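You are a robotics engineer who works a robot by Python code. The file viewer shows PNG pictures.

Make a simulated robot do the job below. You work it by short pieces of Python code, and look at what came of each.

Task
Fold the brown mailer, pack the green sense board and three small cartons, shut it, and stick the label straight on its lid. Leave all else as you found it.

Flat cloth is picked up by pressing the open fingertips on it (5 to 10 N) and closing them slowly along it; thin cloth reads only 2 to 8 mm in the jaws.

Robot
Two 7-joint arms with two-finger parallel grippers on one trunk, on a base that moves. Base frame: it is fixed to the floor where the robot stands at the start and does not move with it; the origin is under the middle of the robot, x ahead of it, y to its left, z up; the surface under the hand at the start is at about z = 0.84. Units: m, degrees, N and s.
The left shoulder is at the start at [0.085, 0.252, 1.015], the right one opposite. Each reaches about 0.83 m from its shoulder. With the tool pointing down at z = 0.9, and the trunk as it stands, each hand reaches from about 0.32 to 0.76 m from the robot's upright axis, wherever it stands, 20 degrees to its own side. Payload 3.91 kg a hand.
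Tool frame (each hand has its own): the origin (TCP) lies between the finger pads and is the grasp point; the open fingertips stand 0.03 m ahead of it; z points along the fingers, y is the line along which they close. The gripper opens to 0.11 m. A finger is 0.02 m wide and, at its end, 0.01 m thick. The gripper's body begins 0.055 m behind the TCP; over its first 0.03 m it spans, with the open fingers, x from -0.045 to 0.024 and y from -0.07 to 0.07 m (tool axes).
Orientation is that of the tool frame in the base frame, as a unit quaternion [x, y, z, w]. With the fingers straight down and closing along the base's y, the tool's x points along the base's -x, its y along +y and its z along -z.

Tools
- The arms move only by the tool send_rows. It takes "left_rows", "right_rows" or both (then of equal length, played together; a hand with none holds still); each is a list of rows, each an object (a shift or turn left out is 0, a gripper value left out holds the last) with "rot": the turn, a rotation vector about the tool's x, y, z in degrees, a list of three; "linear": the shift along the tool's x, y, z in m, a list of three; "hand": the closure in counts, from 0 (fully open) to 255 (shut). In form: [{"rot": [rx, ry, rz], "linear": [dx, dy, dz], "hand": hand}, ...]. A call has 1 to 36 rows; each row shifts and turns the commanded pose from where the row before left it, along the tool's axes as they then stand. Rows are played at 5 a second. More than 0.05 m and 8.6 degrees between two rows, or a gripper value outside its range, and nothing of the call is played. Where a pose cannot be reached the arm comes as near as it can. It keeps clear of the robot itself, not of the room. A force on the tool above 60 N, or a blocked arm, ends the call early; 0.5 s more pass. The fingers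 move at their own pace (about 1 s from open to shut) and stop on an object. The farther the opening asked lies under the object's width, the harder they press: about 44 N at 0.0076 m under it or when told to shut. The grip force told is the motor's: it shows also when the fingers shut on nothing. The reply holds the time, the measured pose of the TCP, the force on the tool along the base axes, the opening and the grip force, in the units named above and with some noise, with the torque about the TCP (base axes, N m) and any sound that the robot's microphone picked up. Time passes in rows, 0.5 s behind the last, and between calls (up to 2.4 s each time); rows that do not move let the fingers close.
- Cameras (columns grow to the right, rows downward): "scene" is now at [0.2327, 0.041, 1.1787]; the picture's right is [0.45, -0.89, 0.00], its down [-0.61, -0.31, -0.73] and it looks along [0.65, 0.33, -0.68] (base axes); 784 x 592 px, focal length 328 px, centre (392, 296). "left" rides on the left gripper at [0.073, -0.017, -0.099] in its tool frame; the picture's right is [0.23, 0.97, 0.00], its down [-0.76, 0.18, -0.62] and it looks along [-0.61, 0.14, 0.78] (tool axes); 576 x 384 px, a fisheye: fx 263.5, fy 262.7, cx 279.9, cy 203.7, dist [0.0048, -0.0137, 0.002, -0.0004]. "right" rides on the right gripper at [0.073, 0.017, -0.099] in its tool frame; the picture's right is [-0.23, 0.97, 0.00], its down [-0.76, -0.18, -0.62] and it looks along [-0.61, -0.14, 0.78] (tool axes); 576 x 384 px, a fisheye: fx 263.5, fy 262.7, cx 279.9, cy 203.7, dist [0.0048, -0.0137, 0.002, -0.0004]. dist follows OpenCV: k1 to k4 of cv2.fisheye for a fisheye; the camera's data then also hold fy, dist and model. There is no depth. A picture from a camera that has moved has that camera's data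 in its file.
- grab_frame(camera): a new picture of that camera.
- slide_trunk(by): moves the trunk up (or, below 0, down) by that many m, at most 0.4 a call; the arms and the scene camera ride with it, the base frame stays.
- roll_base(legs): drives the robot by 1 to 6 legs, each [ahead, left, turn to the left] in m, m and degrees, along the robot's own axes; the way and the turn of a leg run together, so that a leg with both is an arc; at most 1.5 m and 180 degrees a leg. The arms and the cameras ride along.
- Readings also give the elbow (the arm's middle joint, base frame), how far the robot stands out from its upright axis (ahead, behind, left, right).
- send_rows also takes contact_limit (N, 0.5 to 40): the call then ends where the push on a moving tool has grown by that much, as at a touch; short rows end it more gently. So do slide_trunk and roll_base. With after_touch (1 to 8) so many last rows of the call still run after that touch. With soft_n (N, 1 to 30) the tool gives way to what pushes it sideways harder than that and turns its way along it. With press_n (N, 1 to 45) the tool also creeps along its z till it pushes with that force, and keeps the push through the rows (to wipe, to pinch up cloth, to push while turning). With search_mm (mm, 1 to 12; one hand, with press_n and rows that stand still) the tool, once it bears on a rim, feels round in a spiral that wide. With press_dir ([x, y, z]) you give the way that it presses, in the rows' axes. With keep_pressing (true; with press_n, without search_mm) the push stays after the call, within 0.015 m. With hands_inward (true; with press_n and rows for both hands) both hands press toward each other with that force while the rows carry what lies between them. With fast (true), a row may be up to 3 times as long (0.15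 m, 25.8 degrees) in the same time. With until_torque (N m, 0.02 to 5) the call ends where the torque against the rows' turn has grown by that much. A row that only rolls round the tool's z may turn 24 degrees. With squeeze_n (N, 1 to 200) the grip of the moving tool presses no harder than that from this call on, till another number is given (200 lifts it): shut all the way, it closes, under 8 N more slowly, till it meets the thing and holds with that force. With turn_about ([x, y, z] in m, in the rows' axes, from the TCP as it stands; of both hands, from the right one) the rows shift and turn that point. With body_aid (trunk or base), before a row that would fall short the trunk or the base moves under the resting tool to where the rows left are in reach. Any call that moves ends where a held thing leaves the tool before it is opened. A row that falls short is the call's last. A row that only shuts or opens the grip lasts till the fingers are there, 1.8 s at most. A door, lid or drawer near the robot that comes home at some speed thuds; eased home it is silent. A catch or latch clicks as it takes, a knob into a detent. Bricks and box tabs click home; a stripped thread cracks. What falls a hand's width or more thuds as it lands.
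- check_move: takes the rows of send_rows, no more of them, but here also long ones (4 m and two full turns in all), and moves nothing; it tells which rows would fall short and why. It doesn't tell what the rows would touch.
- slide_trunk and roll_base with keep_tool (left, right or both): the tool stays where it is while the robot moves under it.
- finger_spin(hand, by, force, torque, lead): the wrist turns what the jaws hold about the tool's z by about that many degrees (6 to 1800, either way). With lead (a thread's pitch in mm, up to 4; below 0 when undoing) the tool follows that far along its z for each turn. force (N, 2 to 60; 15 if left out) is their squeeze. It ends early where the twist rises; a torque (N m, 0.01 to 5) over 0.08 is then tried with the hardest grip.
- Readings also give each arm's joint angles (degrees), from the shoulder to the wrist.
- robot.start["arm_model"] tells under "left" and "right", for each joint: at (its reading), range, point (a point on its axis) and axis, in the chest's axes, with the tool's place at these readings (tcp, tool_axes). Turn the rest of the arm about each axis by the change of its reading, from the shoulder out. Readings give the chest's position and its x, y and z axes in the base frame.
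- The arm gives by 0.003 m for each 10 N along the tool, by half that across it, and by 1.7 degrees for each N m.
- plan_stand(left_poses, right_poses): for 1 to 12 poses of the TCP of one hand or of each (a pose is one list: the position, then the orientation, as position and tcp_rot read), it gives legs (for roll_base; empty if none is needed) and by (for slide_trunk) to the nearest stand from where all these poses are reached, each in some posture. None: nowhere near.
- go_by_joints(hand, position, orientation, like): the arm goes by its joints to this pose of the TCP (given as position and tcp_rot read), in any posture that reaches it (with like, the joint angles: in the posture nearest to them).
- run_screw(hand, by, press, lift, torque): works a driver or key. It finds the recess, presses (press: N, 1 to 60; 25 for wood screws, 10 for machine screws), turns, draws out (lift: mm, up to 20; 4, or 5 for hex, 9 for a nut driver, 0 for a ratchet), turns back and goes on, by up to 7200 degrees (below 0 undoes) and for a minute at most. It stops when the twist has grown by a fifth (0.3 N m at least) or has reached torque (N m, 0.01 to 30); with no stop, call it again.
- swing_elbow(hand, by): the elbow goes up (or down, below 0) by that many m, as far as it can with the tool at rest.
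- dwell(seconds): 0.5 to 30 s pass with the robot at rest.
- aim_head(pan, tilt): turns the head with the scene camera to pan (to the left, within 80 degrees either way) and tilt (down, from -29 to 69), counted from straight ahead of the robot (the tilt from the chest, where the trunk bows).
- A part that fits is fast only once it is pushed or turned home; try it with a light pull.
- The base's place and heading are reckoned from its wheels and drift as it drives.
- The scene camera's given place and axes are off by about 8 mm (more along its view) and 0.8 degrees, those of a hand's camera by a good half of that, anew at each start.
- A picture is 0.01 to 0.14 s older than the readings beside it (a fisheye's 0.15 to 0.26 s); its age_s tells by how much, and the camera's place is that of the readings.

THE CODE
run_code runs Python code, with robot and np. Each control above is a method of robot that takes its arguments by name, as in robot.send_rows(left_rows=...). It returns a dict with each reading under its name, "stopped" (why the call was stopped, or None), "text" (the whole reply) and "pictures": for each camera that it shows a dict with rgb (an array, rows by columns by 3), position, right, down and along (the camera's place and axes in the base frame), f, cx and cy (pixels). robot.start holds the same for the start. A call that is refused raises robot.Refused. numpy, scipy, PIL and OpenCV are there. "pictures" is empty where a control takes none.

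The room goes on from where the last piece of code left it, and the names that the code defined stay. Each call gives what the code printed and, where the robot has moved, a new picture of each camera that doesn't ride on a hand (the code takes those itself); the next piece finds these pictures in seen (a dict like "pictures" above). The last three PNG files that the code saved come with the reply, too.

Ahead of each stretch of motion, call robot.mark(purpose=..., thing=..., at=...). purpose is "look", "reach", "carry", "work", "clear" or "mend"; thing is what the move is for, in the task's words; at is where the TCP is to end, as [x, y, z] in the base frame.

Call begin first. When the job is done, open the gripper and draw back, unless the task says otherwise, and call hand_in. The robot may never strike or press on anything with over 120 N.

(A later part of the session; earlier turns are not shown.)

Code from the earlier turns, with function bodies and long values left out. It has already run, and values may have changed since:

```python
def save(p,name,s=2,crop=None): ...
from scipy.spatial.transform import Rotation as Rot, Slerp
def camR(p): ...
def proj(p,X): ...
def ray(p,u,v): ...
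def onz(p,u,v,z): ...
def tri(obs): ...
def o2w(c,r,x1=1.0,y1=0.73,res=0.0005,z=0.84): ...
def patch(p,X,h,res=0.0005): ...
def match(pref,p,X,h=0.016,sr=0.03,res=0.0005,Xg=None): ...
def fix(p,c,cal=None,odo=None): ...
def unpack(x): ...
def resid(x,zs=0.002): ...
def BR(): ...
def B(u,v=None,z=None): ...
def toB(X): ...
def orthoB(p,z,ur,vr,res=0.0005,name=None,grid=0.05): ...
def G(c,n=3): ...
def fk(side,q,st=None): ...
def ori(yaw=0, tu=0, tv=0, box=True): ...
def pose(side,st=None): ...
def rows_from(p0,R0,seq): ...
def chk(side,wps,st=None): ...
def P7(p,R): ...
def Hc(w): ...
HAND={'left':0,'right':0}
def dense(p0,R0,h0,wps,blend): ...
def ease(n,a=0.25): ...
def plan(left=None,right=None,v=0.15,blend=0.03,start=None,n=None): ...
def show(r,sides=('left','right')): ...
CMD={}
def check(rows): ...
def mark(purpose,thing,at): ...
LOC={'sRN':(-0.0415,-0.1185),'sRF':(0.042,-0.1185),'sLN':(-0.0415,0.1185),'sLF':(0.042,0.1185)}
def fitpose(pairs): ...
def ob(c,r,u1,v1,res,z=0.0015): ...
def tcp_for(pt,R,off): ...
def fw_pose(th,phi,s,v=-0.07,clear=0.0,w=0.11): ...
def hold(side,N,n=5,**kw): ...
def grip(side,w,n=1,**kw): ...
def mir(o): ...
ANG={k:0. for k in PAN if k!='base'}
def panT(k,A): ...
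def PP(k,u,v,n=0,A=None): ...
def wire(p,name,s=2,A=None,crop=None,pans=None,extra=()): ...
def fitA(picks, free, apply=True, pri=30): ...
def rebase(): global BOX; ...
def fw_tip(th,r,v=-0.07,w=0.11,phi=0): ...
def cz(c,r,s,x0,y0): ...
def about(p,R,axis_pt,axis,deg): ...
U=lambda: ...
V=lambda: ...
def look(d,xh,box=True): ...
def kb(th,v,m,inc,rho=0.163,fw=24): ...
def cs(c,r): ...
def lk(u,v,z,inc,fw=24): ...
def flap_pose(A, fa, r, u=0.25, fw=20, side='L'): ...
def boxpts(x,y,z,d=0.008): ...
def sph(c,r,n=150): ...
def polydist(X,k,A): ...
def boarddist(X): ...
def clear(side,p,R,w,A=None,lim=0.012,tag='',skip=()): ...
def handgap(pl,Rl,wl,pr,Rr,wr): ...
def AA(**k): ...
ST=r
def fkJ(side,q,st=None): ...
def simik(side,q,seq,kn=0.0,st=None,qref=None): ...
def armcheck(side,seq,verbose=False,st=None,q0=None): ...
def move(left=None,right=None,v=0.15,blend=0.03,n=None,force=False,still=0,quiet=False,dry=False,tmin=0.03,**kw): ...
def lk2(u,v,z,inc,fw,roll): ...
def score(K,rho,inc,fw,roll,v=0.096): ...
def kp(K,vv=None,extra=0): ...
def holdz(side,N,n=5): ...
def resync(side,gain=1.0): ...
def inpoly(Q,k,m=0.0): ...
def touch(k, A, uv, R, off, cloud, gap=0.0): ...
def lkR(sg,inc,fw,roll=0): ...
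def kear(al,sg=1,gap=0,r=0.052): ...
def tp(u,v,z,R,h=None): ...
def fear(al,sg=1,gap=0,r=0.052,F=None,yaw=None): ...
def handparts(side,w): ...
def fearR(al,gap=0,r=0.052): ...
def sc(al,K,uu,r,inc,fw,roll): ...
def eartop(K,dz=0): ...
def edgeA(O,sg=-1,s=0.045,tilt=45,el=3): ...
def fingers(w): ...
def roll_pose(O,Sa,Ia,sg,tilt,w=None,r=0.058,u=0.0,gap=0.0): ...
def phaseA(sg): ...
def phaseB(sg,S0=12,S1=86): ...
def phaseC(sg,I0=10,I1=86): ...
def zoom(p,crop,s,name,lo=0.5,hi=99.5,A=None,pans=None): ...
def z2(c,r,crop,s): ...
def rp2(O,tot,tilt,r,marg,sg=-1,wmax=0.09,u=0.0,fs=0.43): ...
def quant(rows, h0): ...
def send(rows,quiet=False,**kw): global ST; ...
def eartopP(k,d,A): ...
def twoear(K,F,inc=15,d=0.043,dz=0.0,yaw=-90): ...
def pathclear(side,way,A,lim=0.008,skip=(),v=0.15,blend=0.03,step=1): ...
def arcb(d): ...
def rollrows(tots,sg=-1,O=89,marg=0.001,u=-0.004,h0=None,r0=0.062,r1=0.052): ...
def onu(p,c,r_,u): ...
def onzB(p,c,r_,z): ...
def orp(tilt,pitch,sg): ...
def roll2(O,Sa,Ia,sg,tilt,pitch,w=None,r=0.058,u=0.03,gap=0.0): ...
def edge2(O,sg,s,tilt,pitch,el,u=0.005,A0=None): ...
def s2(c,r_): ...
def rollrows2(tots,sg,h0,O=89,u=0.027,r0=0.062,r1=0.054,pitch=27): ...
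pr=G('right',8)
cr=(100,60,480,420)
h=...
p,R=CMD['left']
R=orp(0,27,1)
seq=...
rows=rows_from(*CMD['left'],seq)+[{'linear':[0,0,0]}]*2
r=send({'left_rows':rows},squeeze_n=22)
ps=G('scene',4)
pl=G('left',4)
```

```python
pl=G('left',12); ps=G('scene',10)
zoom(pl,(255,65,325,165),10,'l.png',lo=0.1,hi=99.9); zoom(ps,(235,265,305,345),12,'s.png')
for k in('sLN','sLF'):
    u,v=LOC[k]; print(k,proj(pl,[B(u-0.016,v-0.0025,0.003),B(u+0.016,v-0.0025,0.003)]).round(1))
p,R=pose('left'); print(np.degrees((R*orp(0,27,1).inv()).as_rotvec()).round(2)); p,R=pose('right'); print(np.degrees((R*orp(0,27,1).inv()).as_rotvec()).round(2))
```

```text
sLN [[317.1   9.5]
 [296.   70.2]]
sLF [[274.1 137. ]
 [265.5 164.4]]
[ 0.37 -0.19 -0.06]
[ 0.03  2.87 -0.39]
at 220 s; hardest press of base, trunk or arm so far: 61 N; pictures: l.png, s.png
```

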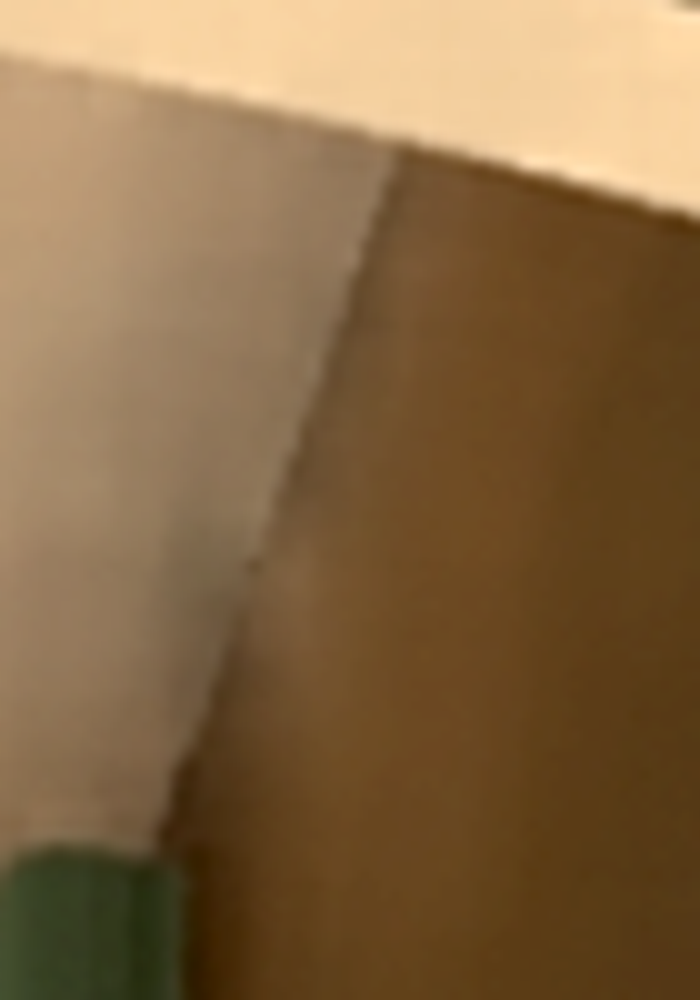

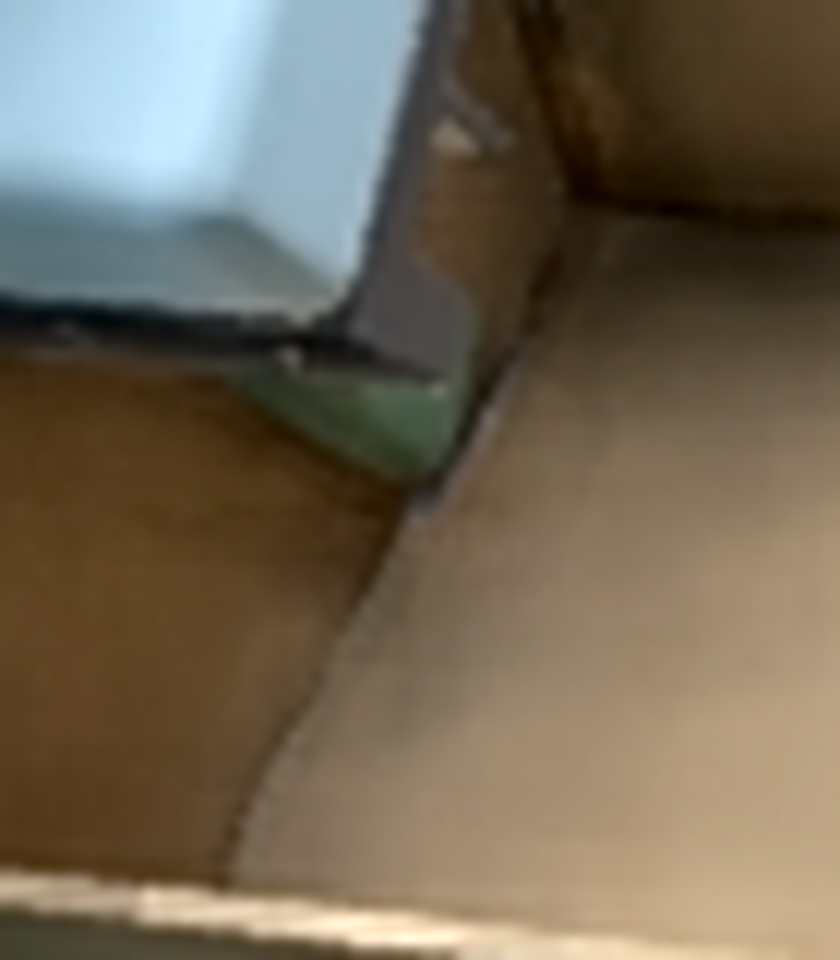

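```python
dL=CMD['left'][1].inv().apply([0,0,-1])
r=send({'left_rows':[{'linear':[0,0,0]}]*9},press_n=45,press_dir=[float(a) for a in dL],squeeze_n=10); resync('left'); show(r,['right'])
ps=G('scene',4); pl=G('left',4)
save(ps,'s.png',3,crop=(100,60,480,420)); save(pl,'l.png',2)
```

```text
left p [0.5176, 0.5675, 0.8814] B [0.0152 0.1243 0.0404] F [-0.7, 2.3, 45.6] T [-0.1, 0.93, -0.31] w 0.0092 g 21.5 q [121.4, 52.7, -80.1, 124.2, 67.7, -87.5, 67.9]
   >> left joints allow a turn about the tool's z of: [250.0, -120.0] | heard: click, click | hardest press of base, trunk or arm so far: 61 N | stops so far: 2, the hardest at 63 N
right p [0.513, 0.3232, 0.8802] B [ 0.019  -0.12    0.0392] F [4.5, 3.0, 0.0] T [0.12, 0.27, -0.06] w 0.0088 g 43.9 q [133.1, 18.8, -93.0, 108.8, -106.4, 88.5, -86.7]
   >> left joints allow a turn about the tool's z of: [250.0, -120.0] | heard: click, click | hardest press of base, trunk or arm so far: 61 N | stops so far: 2, the hardest at 63 N
at 222 s; hardest press of base, trunk or arm so far: 61 N; pictures: scene, s.png, l.png
```

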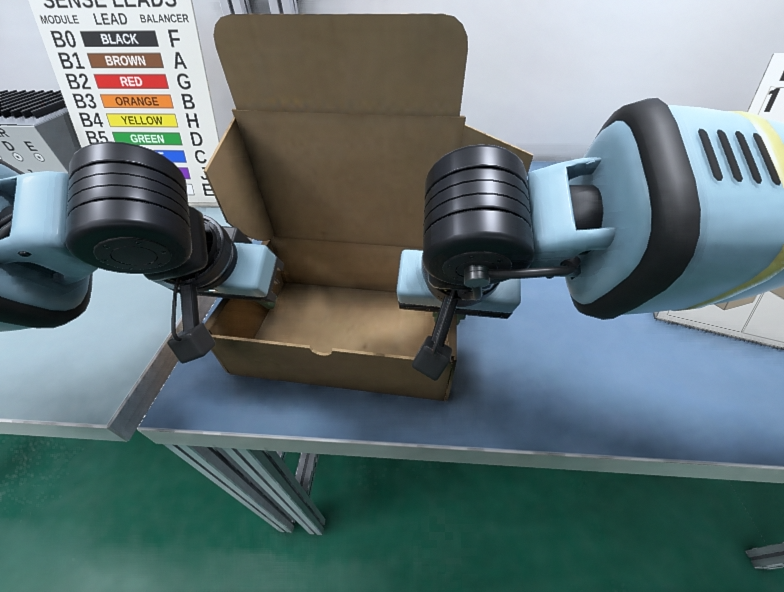

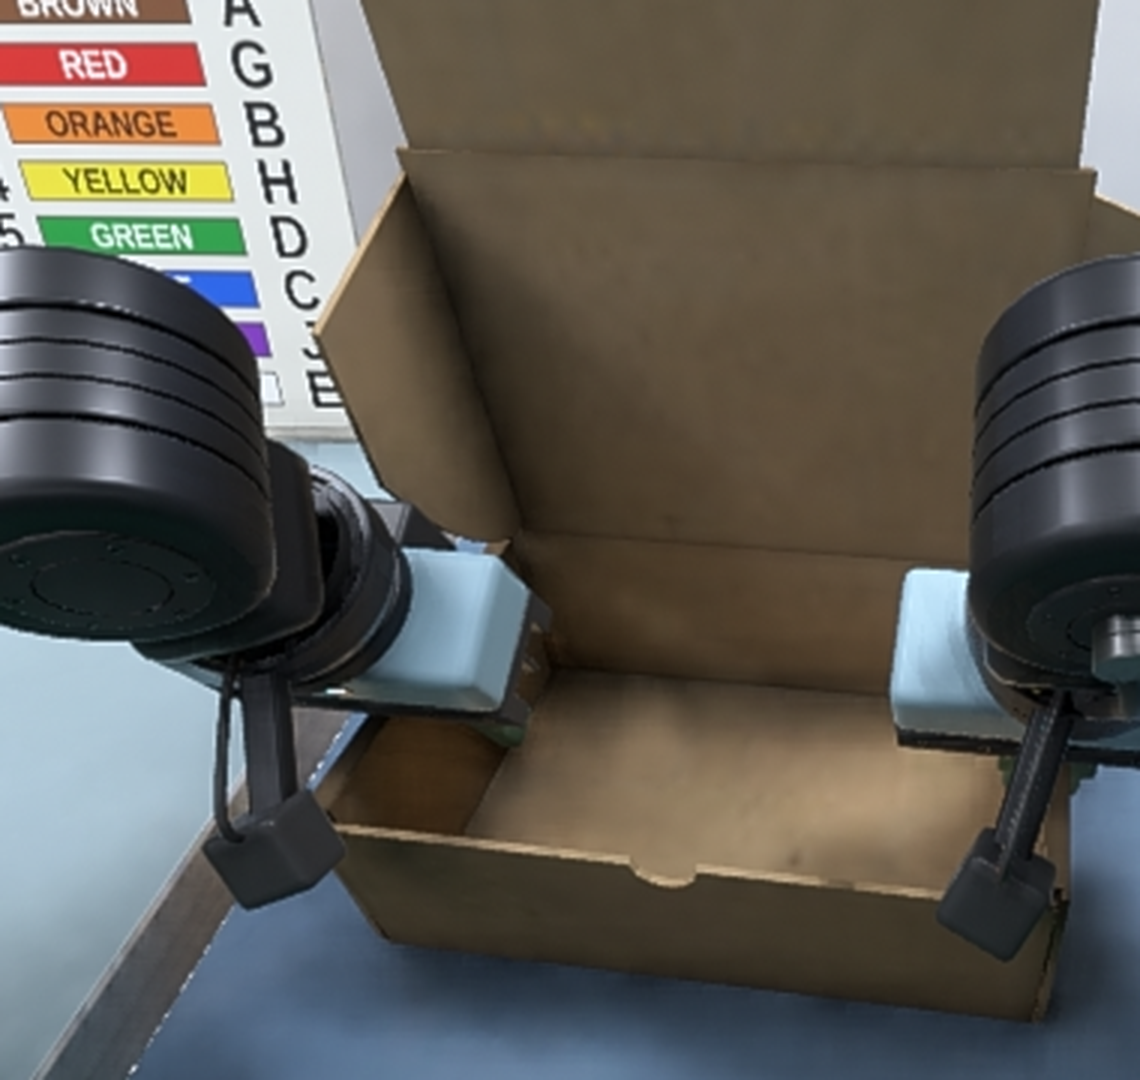

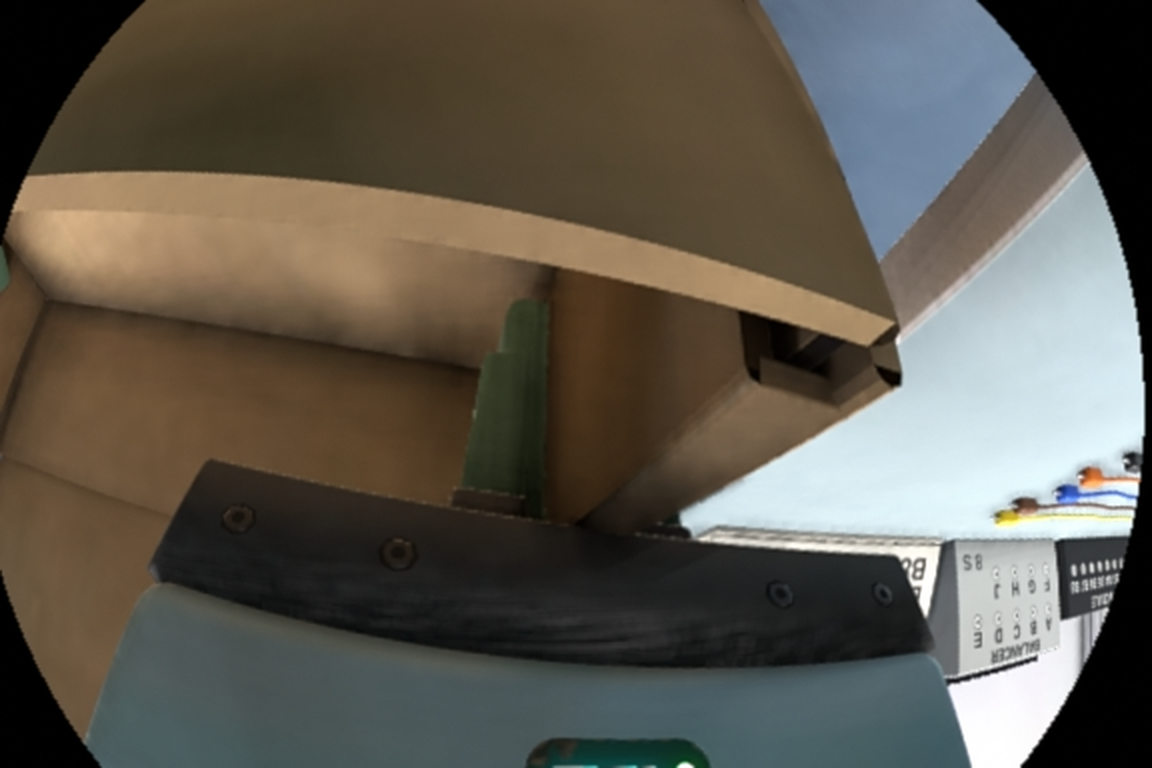

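```python
print(robot.start['text'][:2500] if 'text' in robot.start else robot.start.keys())
def P7(p,R): return [float(a) for a in p]+[float(a) for a in R.as_quat()]
for nm,pt in [('orange',(0.88,0.16,0.875)),('board',(0.79,-0.01,0.872)),('label',(0.92,-0.2,0.93))]:
    for side in('left','right'):
        for yaw in(-90,90):
            r=robot.plan_stand(**{side+'_poses':[P7(np.array(pt),ori(yaw,0,0,False))]}); print(nm,side,yaw,r['text'][:200])
```

```text
time_s: 0.0
left_position: [0.4361, 0.3187, 1.0371]
left_tcp_rot: [-0.002, 1.0, -0.001, 0.001]
left_force: [0.3, -0.3, 0.1]
left_torque: [-0.04, 0.0, -0.03]
left_width: 0.1098
left_grip_force: 0.1
left_joint angles: [145.1, 60.8, -76.3, 110.2, 111.8, -115.2, 55.6]
left_elbow: [0.2602, 0.5293, 1.0897]
right_position: [0.4278, -0.063, 1.0123]
right_tcp_rot: [0.0, 1.0, 0.0, 0.0]
right_force: [0.6, 0.7, 0.2]
right_torque: [0.02, 0.0, -0.01]
right_width: 0.11
right_grip_force: 0.1
right_joint angles: [131.3, 19.7, -63.8, 106.0, -75.2, 115.2, -88.9]
right_elbow: [0.4064, -0.3371, 1.065]
trunk travel left (down, up): [-0.275, 0.239]
robot x, y, heading: [-0.0005, -0.0008, 0.0]
stands out: [0.489, 0.319, 0.601, 0.407]
chest position: [0.0681, -0.0002, 1.0269]
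chest axes: [[0.82, 0.0, -0.5723], [0.0, 1.0, 0.0], [0.5723, 0.0, 0.82]]
head pan, tilt: [26.9, 42.9]
orange left -90 legs: [[0.225, -0.375, 0.0], [0.0, 0.0, -15.0]]
by: 0.0
orange left 90 legs: [[0.225, -0.375, 0.0], [0.0, 0.0, -15.0]]
by: 0.0
orange right -90 legs: [[0.225, 0.0, 0.0], [0.0, 0.0, 15.0]]
by: 0.0
orange right 90 legs: [[0.225, 0.0, 0.0], [0.0, 0.0, 15.0]]
by: 0.0
board left -90 legs: [[0.225, -0.3, 0.0], [0.0, 0.0, -15.0]]
by: 0.0
board left 90 legs: [[0.225, -0.3, 0.0], [0.0, 0.0, -15.0]]
by: 0.0
board right -90 legs: [[0.225, 0.0, 0.0]]
by: 0.0
board right 90 legs: [[0.225, 0.0, 0.0]]
by: 0.0
label left -90 legs: [[0.225, -0.675, 0.0], [0.0, 0.0, -30.0]]
by: 0.1
label left 90 legs: [[0.225, -0.675, 0.0], [0.0, 0.0, -30.0]]
by: 0.1
label right -90 legs: [[0.225, -0.3, 0.0], [0.0, 0.0, 30.0]]
by: 0.1
label right 90 legs: [[0.225, -0.3, 0.0], [0.0, 0.0, 30.0]]
by: 0.1
at 222 s; hardest press of base, trunk or arm so far: 61 N; pictures: scene
```

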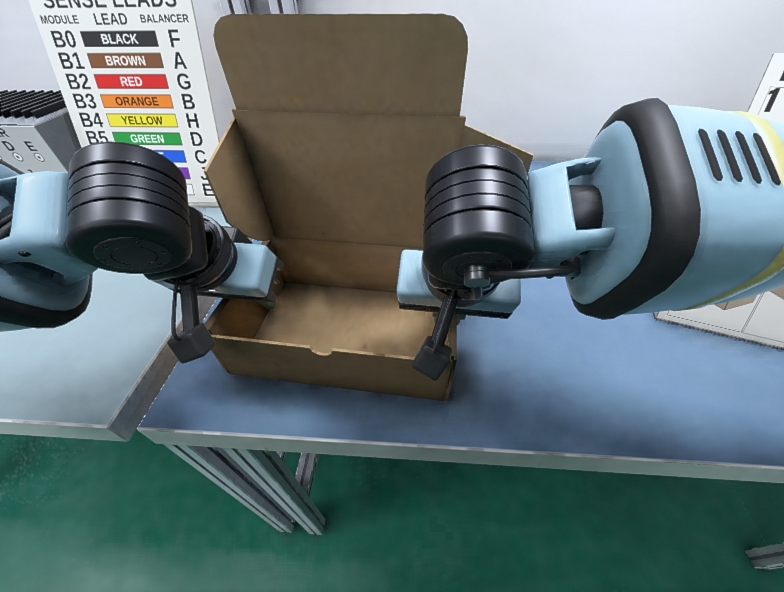

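```python
pl=G('left',1); pT,RT=pose('left'); Rc=RT.inv().as_matrix()@camR(pl); tc=RT.inv().apply(pl['position']-pT); print(tc)
def synth(p,R):
    q=dict(pl); M=R.as_matrix()@Rc; q['position']=np.array(p)+R.apply(tc); q['right'],q['down'],q['along']=M[:,0],M[:,1],M[:,2]; return q
Rb=Rot.from_euler('z',-2,degrees=True)
c1=synth((0.4163,0.4921,0.8996),Rot.from_quat([0.716,0.698,0.003,-0.003])); c2=synth((0.5033,0.5884,0.9466),Rb*ori(-90,0,-74.4,False))
for nm,a,b in [('270',(45,560),(148,155)),('corner',(97,660),(200,182)),('handle lo',(85,524),(165,92)),('handle hi',(83,455),(148,42))]:
    X,e=tri([(c1,a[0]/2,a[1]/2),(c2,b[0]/2,b[1]/2)]); print(nm,X.round(3),np.round(e,3))
for nm,a in [('foot1 toe',(380,88)),('foot2 toe',(372,200)),('foot1 heel',(285,80))]: print(nm,onz(c1,a[0]/2,a[1]/2,0.02).round(3))
def ony(p,c,r_,y): d=ray(p,c,r_); return p['position']+d*(y-p['position'][1])/d[1]
print('knee L',ony(c1,335/2,290/2,0.347+0.1).round(3),'knee R',ony(c1,335/2,125/2,0.347-0.1).round(3))
for nm,a in [('plate edge top',(200,182)),('bar',(210,258)),('yellow',(262,305)),('hip',(150,10)),('blk',(165,410))]: print(nm,ony(c2,a[0]/2,a[1]/2,0.347-0.05).round(3),ony(c2,a[0]/2,a[1]/2,0.347-0.12).round(3))
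```

```text
[ 0.0769 -0.0219 -0.0984]
270 [0.139 0.319 0.903] [0. 0.]
corner [0.154 0.247 0.93 ] [0.001 0.001]
handle lo [0.101 0.264 0.839] [0. 0.]
handle hi [0.067 0.276 0.785] [0.001 0.001]
foot1 toe [0.097 0.462 0.02 ]
foot2 toe [0.103 0.238 0.02 ]
foot1 heel [-0.1    0.471  0.02 ]
knee L [0.314 0.447 0.78 ] knee R [-0.267  0.247 -0.702]
plate edge top [0.19  0.297 0.926] [0.139 0.227 0.931]
bar [0.209 0.297 0.993] [0.161 0.227 1.009]
yellow [0.268 0.297 1.028] [0.23  0.227 1.05 ]
hip [0.08  0.297 0.756] [0.01  0.227 0.732]
blk [0.147 0.297 1.155] [0.089 0.227 1.198]
at 222 s; hardest press of base, trunk or arm so far: 61 N; pictures: none, as the robot has not moved
```

```python
pr=G('right',12); save(pr,'r.png',6,crop=(0,210,160,370)); ps=G('scene',6); save(ps,'s.png',2)
```

```text
at 222 s; hardest press of base, trunk or arm so far: 61 N; pictures: r.png, s.png
```

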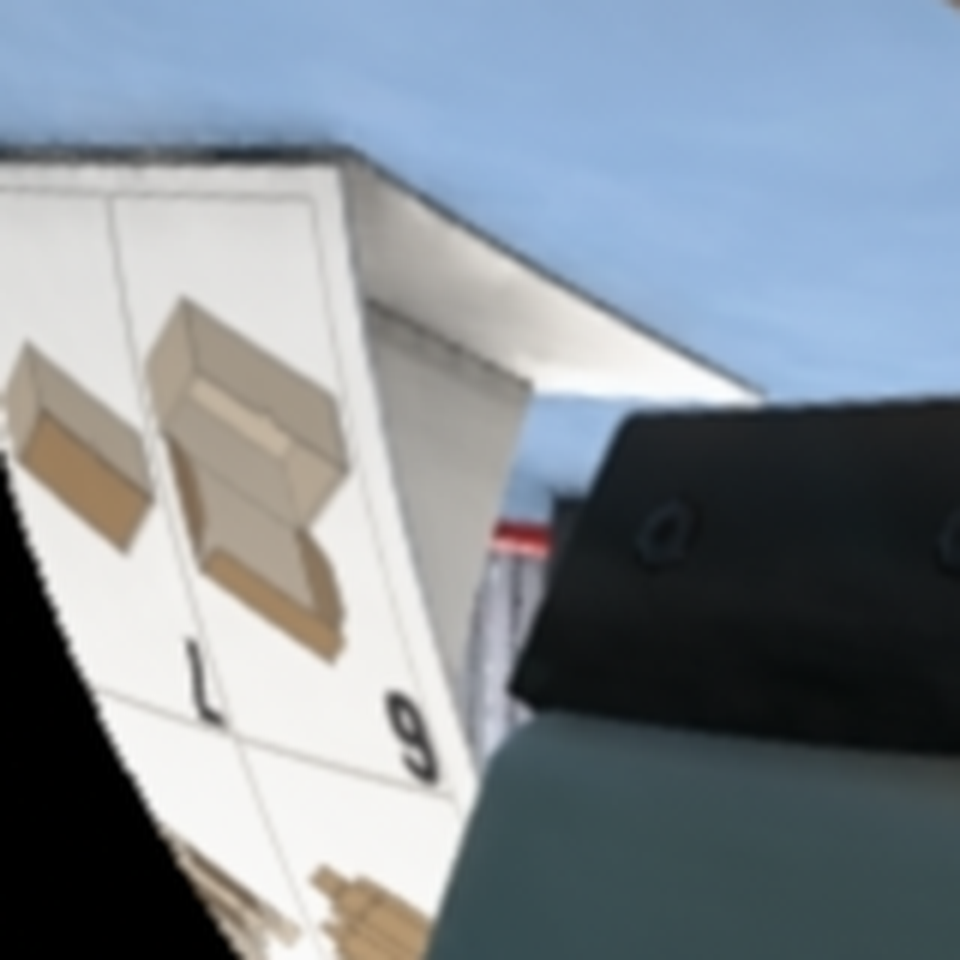

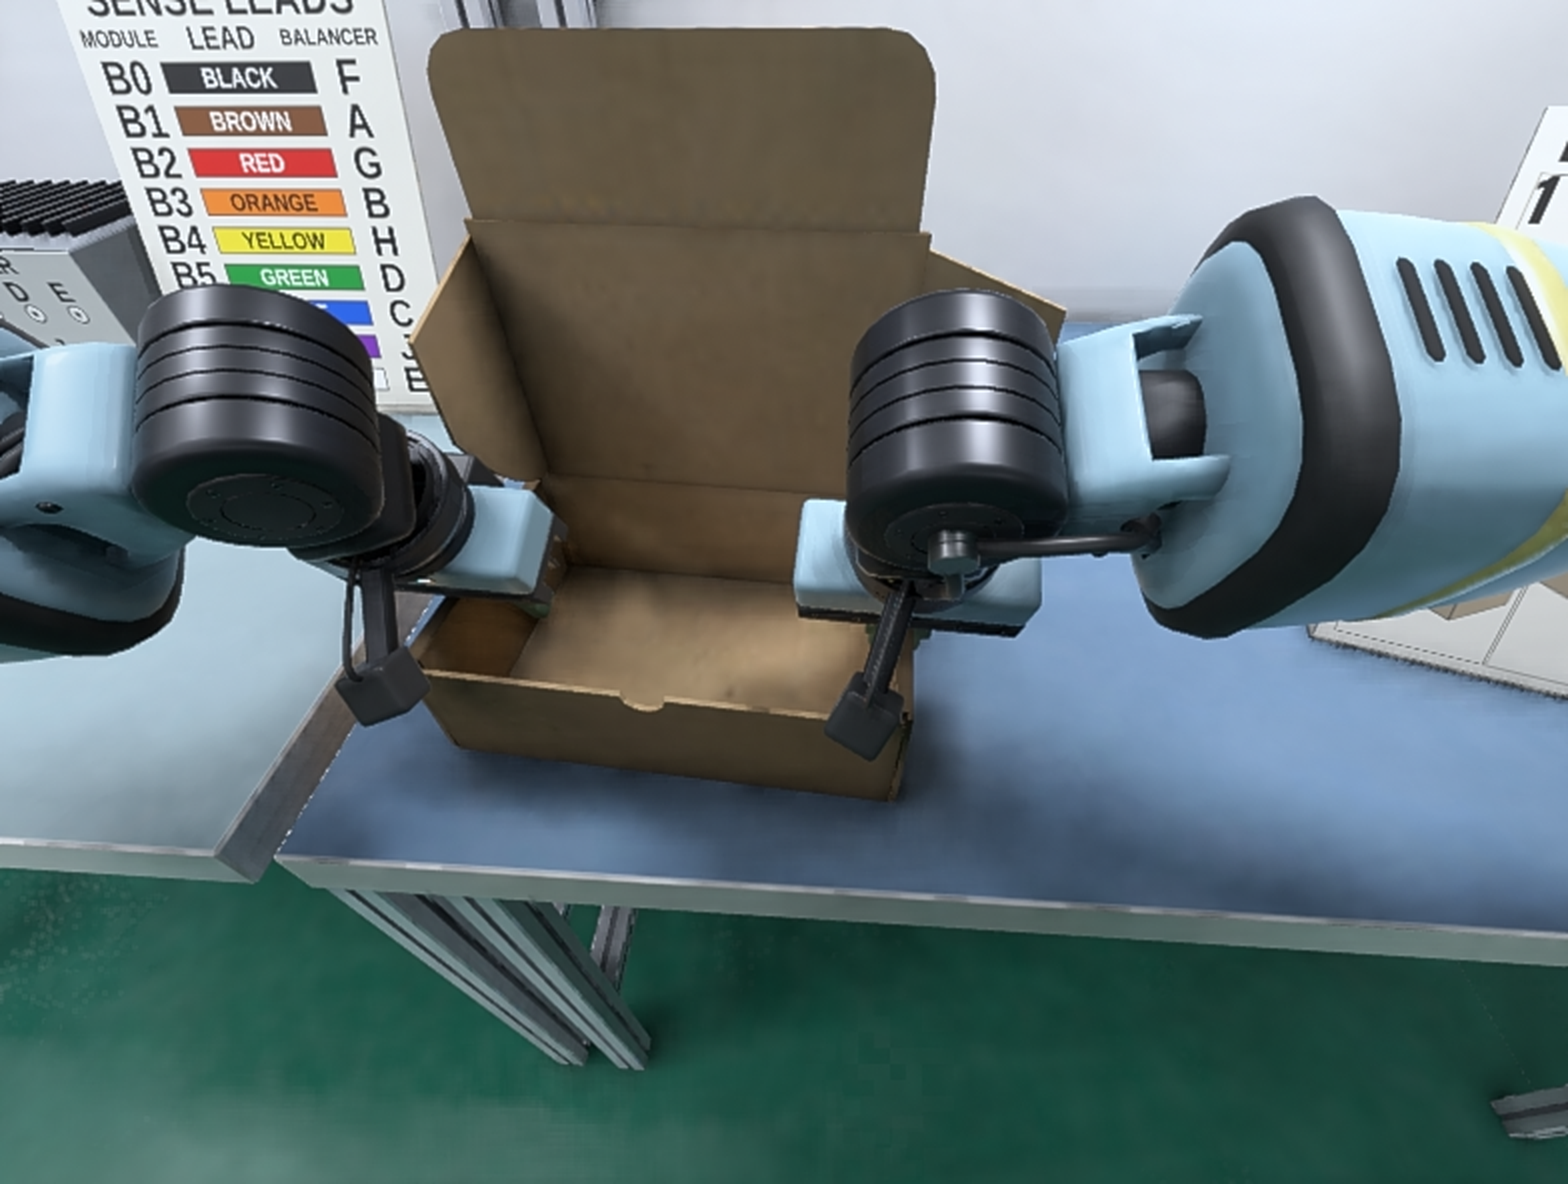

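```python
ANG.update(OL=90,SL=90,IL=90,FL=90,KL=90,DL=77,dv=1.5,du=0.5)
ps=G('scene',6)
fitA([(ps,'base',-0.0785,0.1255,458,747),(ps,'base',-0.0785,-0.1255,897,799),(ps,'lid',0.311,0.1135,465,220),(ps,'lid',0.311,-0.1135,930,234),(ps,'DL',0.28,0.184,410,342),(ps,'DR',0.28,-0.184,1066,308),(ps,'F',-0.157,0.011,622,694),(ps,'F',-0.157,-0.011,664,698),(ps,'base',0.079,0.117,565,566),(ps,'lid',0.158,0.1135,548,474)],['F','K','lid','DL','DR','du','dv','rz'])
rebase()
resync('left'); resync('right')
pl_,Rl=pose('left'); pr_,Rr_=pose('right'); bl=toB(pl_); br=toB(pr_); print(bl,br)
wayL=[(B(bl[0]-0.004,bl[1],bl[2]+0.008),Rl,Hc(0.028)),(B(bl[0]-0.035,bl[1],bl[2]+0.03),Rl,Hc(0.028)),(B(-0.055,bl[1],0.115),orp(0,20,1),Hc(0.035)),(B(-0.09,0.17,0.16),ori(-25,10,0),Hc(0.08))]
wayR=[(B(br[0]-0.004,br[1],br[2]+0.008),Rr_,Hc(0.028)),(B(br[0]-0.03,br[1],br[2]+0.035),Rr_,Hc(0.028)),(B(-0.045,br[1],0.115),orp(0,20,1),Hc(0.035)),(B(-0.10,-0.25,0.19),ori(0,10,0),Hc(0.08))]
C0=dict(CMD); CMD['left']=(pl_,Rl); CMD['right']=(pr_,Rr_)
pathclear('left',wayL,ANG,0.008,skip=('OL','IL','FL','KL','SL')); pathclear('right',wayR,ANG,0.008,skip=('OR','IR','FR','KR','SR'))
CMD.update(C0); move(left=wayL,right=wayR,dry=True)
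```

```text
{'F': 87.1, 'K': 87.1, 'lid': 2.9, 'DL': 87.0, 'DR': 0.5, 'du': 0.7, 'dv': 0.2, 'rz': -0.2} res px [0.6 1.3 0.3 1.3 0.3 0.1 0.4 1.2 2.7 0.5]
BOX [0.4989 0.444  0.841 ] -2.2162639786880156
[0.0139 0.1242 0.0404] [ 0.0188 -0.1201  0.0392]
0 [0.009 0.124 0.046] left body/DL 0
1 [-0.005  0.124  0.059] left body/DL 2
2 [-0.026  0.124  0.077] left clear
3 [-0.043  0.124  0.099] left clear
4 [-0.057  0.128  0.117] left clear
5 [-0.065  0.138  0.128] left clear
6 [-0.073  0.148  0.138] left clear
7 [-0.081  0.158  0.149] left clear
8 [-0.087  0.166  0.156] left clear
9 [-0.09  0.17  0.16] left clear
0 [ 0.015 -0.12   0.046] right clear
1 [ 0.003 -0.12   0.06 ] right clear
2 [-0.016 -0.12   0.081] right clear
3 [-0.035 -0.12   0.103] right clear
4 [-0.05  -0.132  0.121] right clear
5 [-0.06  -0.155  0.135] right clear
6 [-0.07  -0.179  0.149] right clear
7 [-0.08  -0.202  0.163] right clear
8 [-0.09  -0.226  0.176] right clear
9 [-0.097 -0.242  0.185] right clear
10 [-0.1  -0.25  0.19] right clear
  arm left table 0.109 board 0.513 q [ 135.   60.  -68.  126.  104. -107.   40.] elbow [0.264 0.876 1.065] maxerr 0.0000
  hand-board 0.462
  arm right table 0.149 board 0.171 q [145.  40. -73. 124. -69. 105. -89.] elbow [ 0.337 -0.094  1.124] maxerr 0.0000
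  hand-board 0.232
11 rows; every row is in reach
at 222 s; hardest press of base, trunk or arm so far: 61 N; pictures: scene
```

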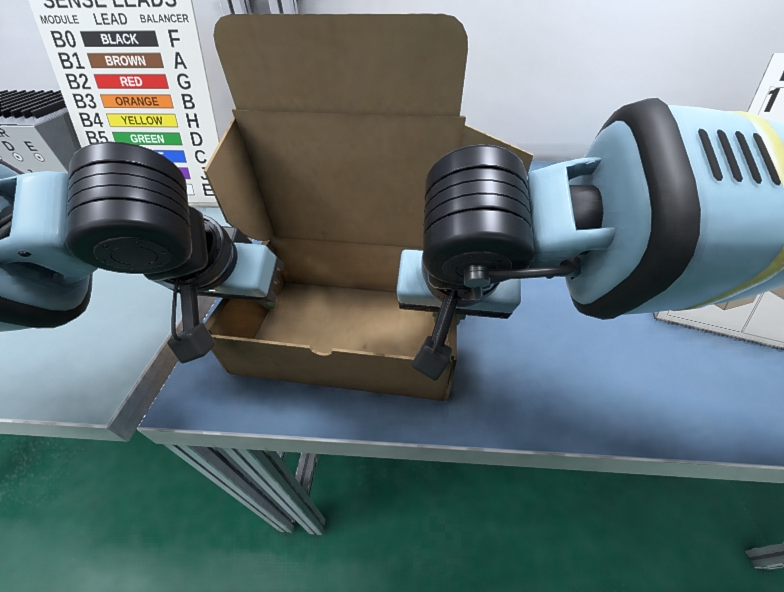

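```python
wayL=[(B(bl[0],bl[1],bl[2]+0.004),Rl,Hc(0.028))]+wayL[1:]
mark('clear','brown mailer',wayL[-1][0])
r=move(left=wayL,right=wayR,v=0.18,squeeze_n=200)
mark('reach','small cartons and green sense board',wayL[-1][0]+[0,0,0.16])
r=robot.slide_trunk(by=0.16); ST=r; print(r['text'])
resync('left'); resync('right')
ps=G('scene',4); save(ps,'s.png',2); pr=G('right',3); save(pr,'r.png',2)
```

```text
left p [0.4178, 0.6157, 0.9985] B [-0.0877  0.1685  0.1575] F [0.0, 0.6, -0.5] T [0.0, 0.02, -0.04] w 0.0792 g 0.0 q [136.3, 59.9, -69.7, 126.2, 103.7, -106.8, 41.5]
right p [0.3893, 0.199, 1.032] B [-0.1   -0.249  0.191] F [-0.3, 0.3, -0.4] T [-0.02, -0.01, 0.03] w 0.0797 g 0.0 q [145.1, 39.8, -72.2, 124.8, -69.1, 105.6, -89.1]
   >> left joints allow a turn about the tool's z of: [210.0, -130.0] | right joints allow a turn about the tool's z of: [270.0, -80.0] | hardest press of base, trunk or arm so far: 61 N | stops so far: 2, the hardest at 63 N
   err left [ 2.3 -1.5 -2.5] mm [ 0.4 -0.3  0.7] elbow [0.2658, 0.8755, 1.0693]
   err right [-0.  1.  1.] mm [-0.3 -0.3  0.4] elbow [0.3434, -0.0937, 1.1239]
time_s: 227.3
left_position: [0.4161, 0.6163, 1.1577]
left_tcp_rot: [0.229, 0.97, 0.021, 0.085]
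left_force: [-0.8, -0.8, 0.2]
left_torque: [0.02, 0.01, 0.01]
left_width: 0.0792
left_grip_force: 0.1
left_joint angles: [110.8, 53.8, -55.5, 120.3, 97.0, -115.1, 39.1]
left_elbow: [0.2684, 0.8536, 1.1891]
right_position: [0.3906, 0.1985, 1.1895]
right_tcp_rot: [0.019, 0.996, -0.004, 0.089]
right_force: [-0.3, -0.9, -0.2]
right_torque: [0.0, 0.0, -0.02]
right_width: 0.0797
right_grip_force: 0.1
right_joint angles: [121.2, 35.5, -61.7, 119.2, -76.9, 115.1, -91.4]
right_elbow: [0.3368, -0.0723, 1.2372]
trunk travel left (down, up): [-0.438, 0.076]
robot x, y, heading: [-0.0037, 0.3475, 0.1]
stands out: [0.453, 0.28, 0.583, 0.498]
chest position: [0.0342, 0.3487, 1.1858]
chest axes: [[0.9249, 0.0038, -0.3802], [-0.0041, 1.0, -0.0001], [0.3802, 0.0016, 0.9249]]
head pan, tilt: [4.9, 44.9]
hardest press of base, trunk or arm so far: 61 N
stops so far: 2, the hardest at 63 N
at 227 s; hardest press of base, trunk or arm so far: 61 N; pictures: scene, s.png, r.png
```

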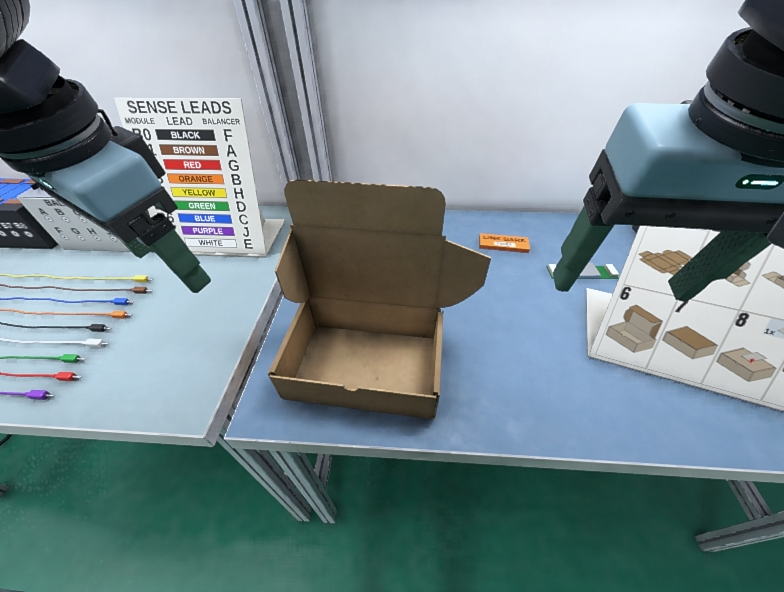

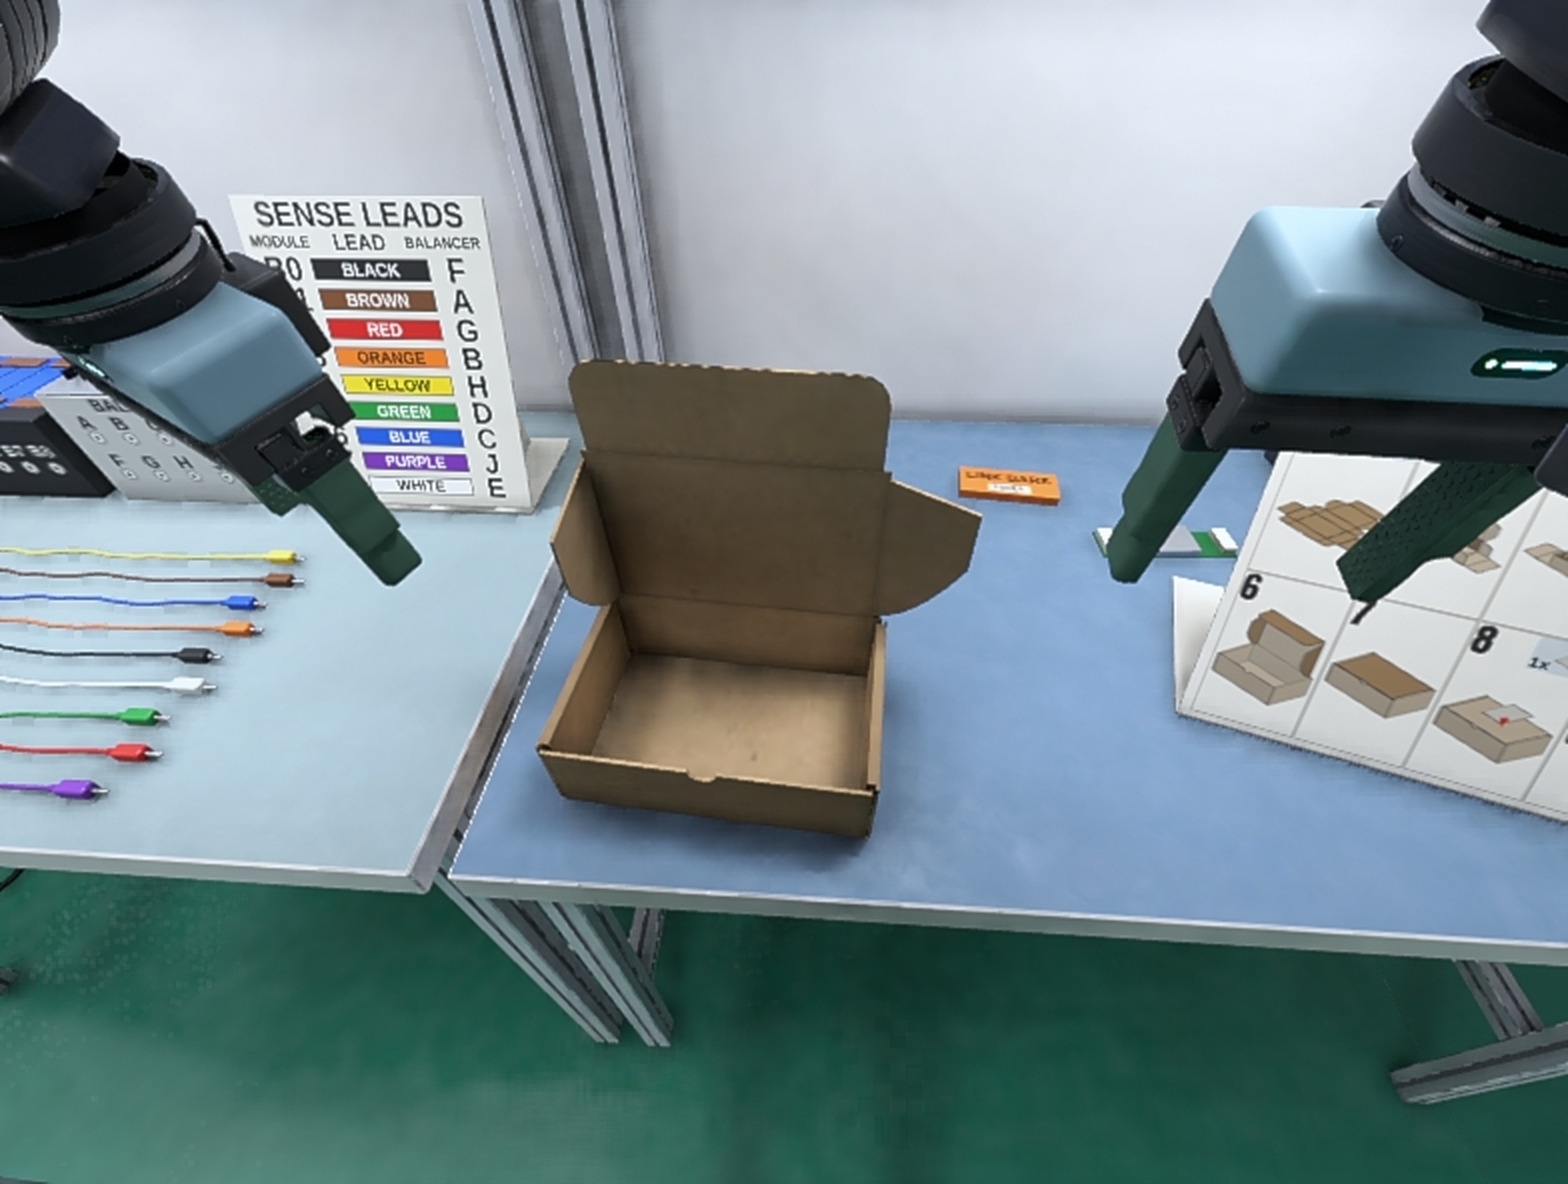

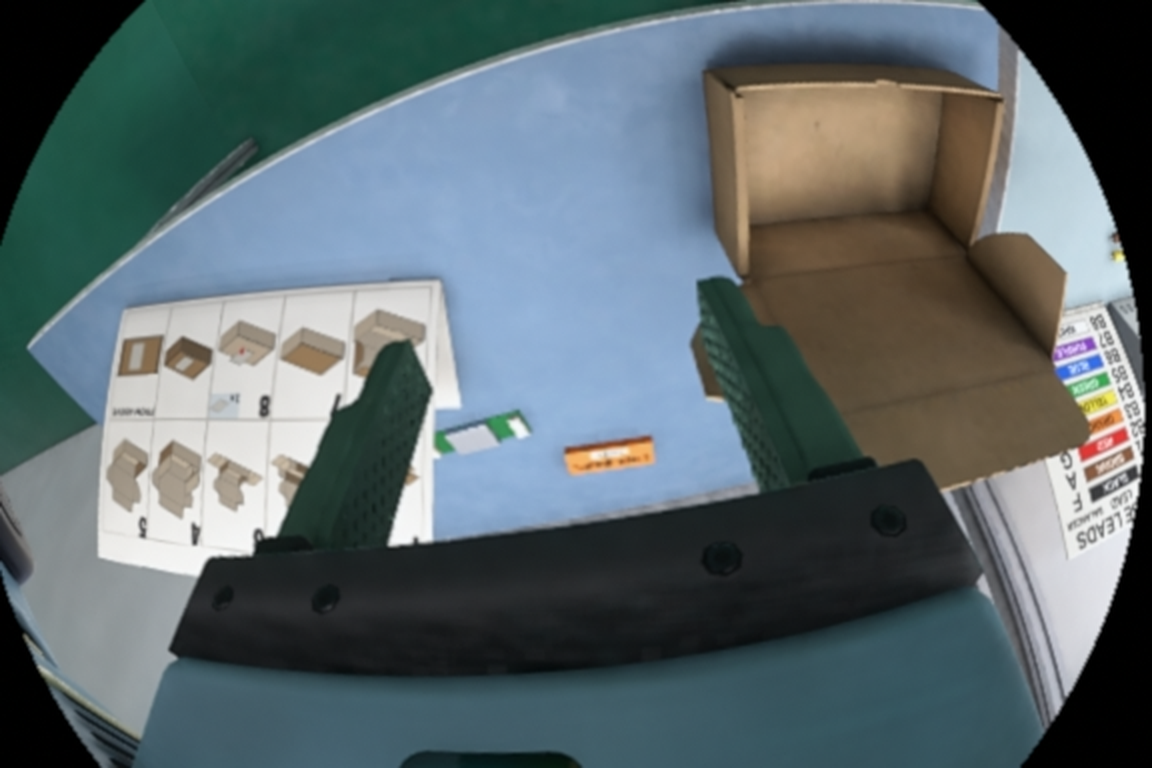

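```python
ps=G('scene',8); pr=G('right',8); pl=G('left',4)
fitA([(ps,'base',-0.0785,0.1255,563,797),(ps,'base',-0.0785,-0.1255,868,838),(ps,'lid',0.311,0.1135,582,452),(ps,'lid',0.311,-0.1135,890,473),(ps,'DL',0.28,0.184,552,542),(ps,'DR',0.28,-0.184,981,513),(ps,'F',-0.157,0.122,541,750),(ps,'F',-0.157,-0.122,873,793),(ps,'base',0.079,0.117,634,652),(ps,'lid',0.158,0.1135,618,596),
(pr,'base',-0.0785,-0.1255,704,70),(pr,'F',-0.157,-0.122,738,86),(pr,'F',-0.157,0.122,1000,94),(pr,'base',0.079,0.117,930,210)],['F','K','lid','DL','DR','du','dv','rz'])
rebase()
zoom(ps,(460,215,640,300),7,'s.png',lo=0,hi=100); zoom(pr,(205,190,345,250),8,'r.png',lo=0,hi=100); save(pl,'l.png',2)
for nm,a in [('foot R tip',(1400,1095)),('leg R',(1530,1050)),('leg L',(655,1045)),('leg L2',(605,1042))]: print(nm,onz(ps,a[0]/2,a[1]/2,0.0).round(3))
for nm,a in [('edge L',(450,875)),('edge R',(1565,945)),('back',(900,420)),('back2',(1150,425))]: print(nm,onz(ps,a[0]/2,a[1]/2,0.841).round(3))
print('bench corner',onz(pr,28/2,348/2,0.841).round(3),onz(pr,97/2,423/2,0.841).round(3))
```

```text
{'F': 87.3, 'K': 90.7, 'lid': -2.0, 'DL': 88.2, 'DR': -3.5, 'du': -0.1, 'dv': 0.7, 'rz': -0.7} res px [0.5 0.3 0.9 0.4 0.3 0.5 0.8 1.  1.2 0.9 1.  0.9 0.3 2.1]
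BOX [0.4989 0.4447 0.841 ] -2.878629509671269
foot R tip [ 0.441 -0.604  0.   ]
leg R [ 0.526 -0.854  0.   ]
leg L [0.395 0.62  0.   ]
leg L2 [0.392 0.707 0.   ]
edge L [0.356 0.639 0.841]
edge R [ 0.381 -0.161  0.841]
back [1.04  0.28  0.841]
back2 [ 1.053 -0.073  0.841]
bench corner [ 0.397 -0.652  0.841] [ 0.586 -0.655  0.841]
at 227 s; hardest press of base, trunk or arm so far: 61 N; pictures: s.png, r.png, l.png
```

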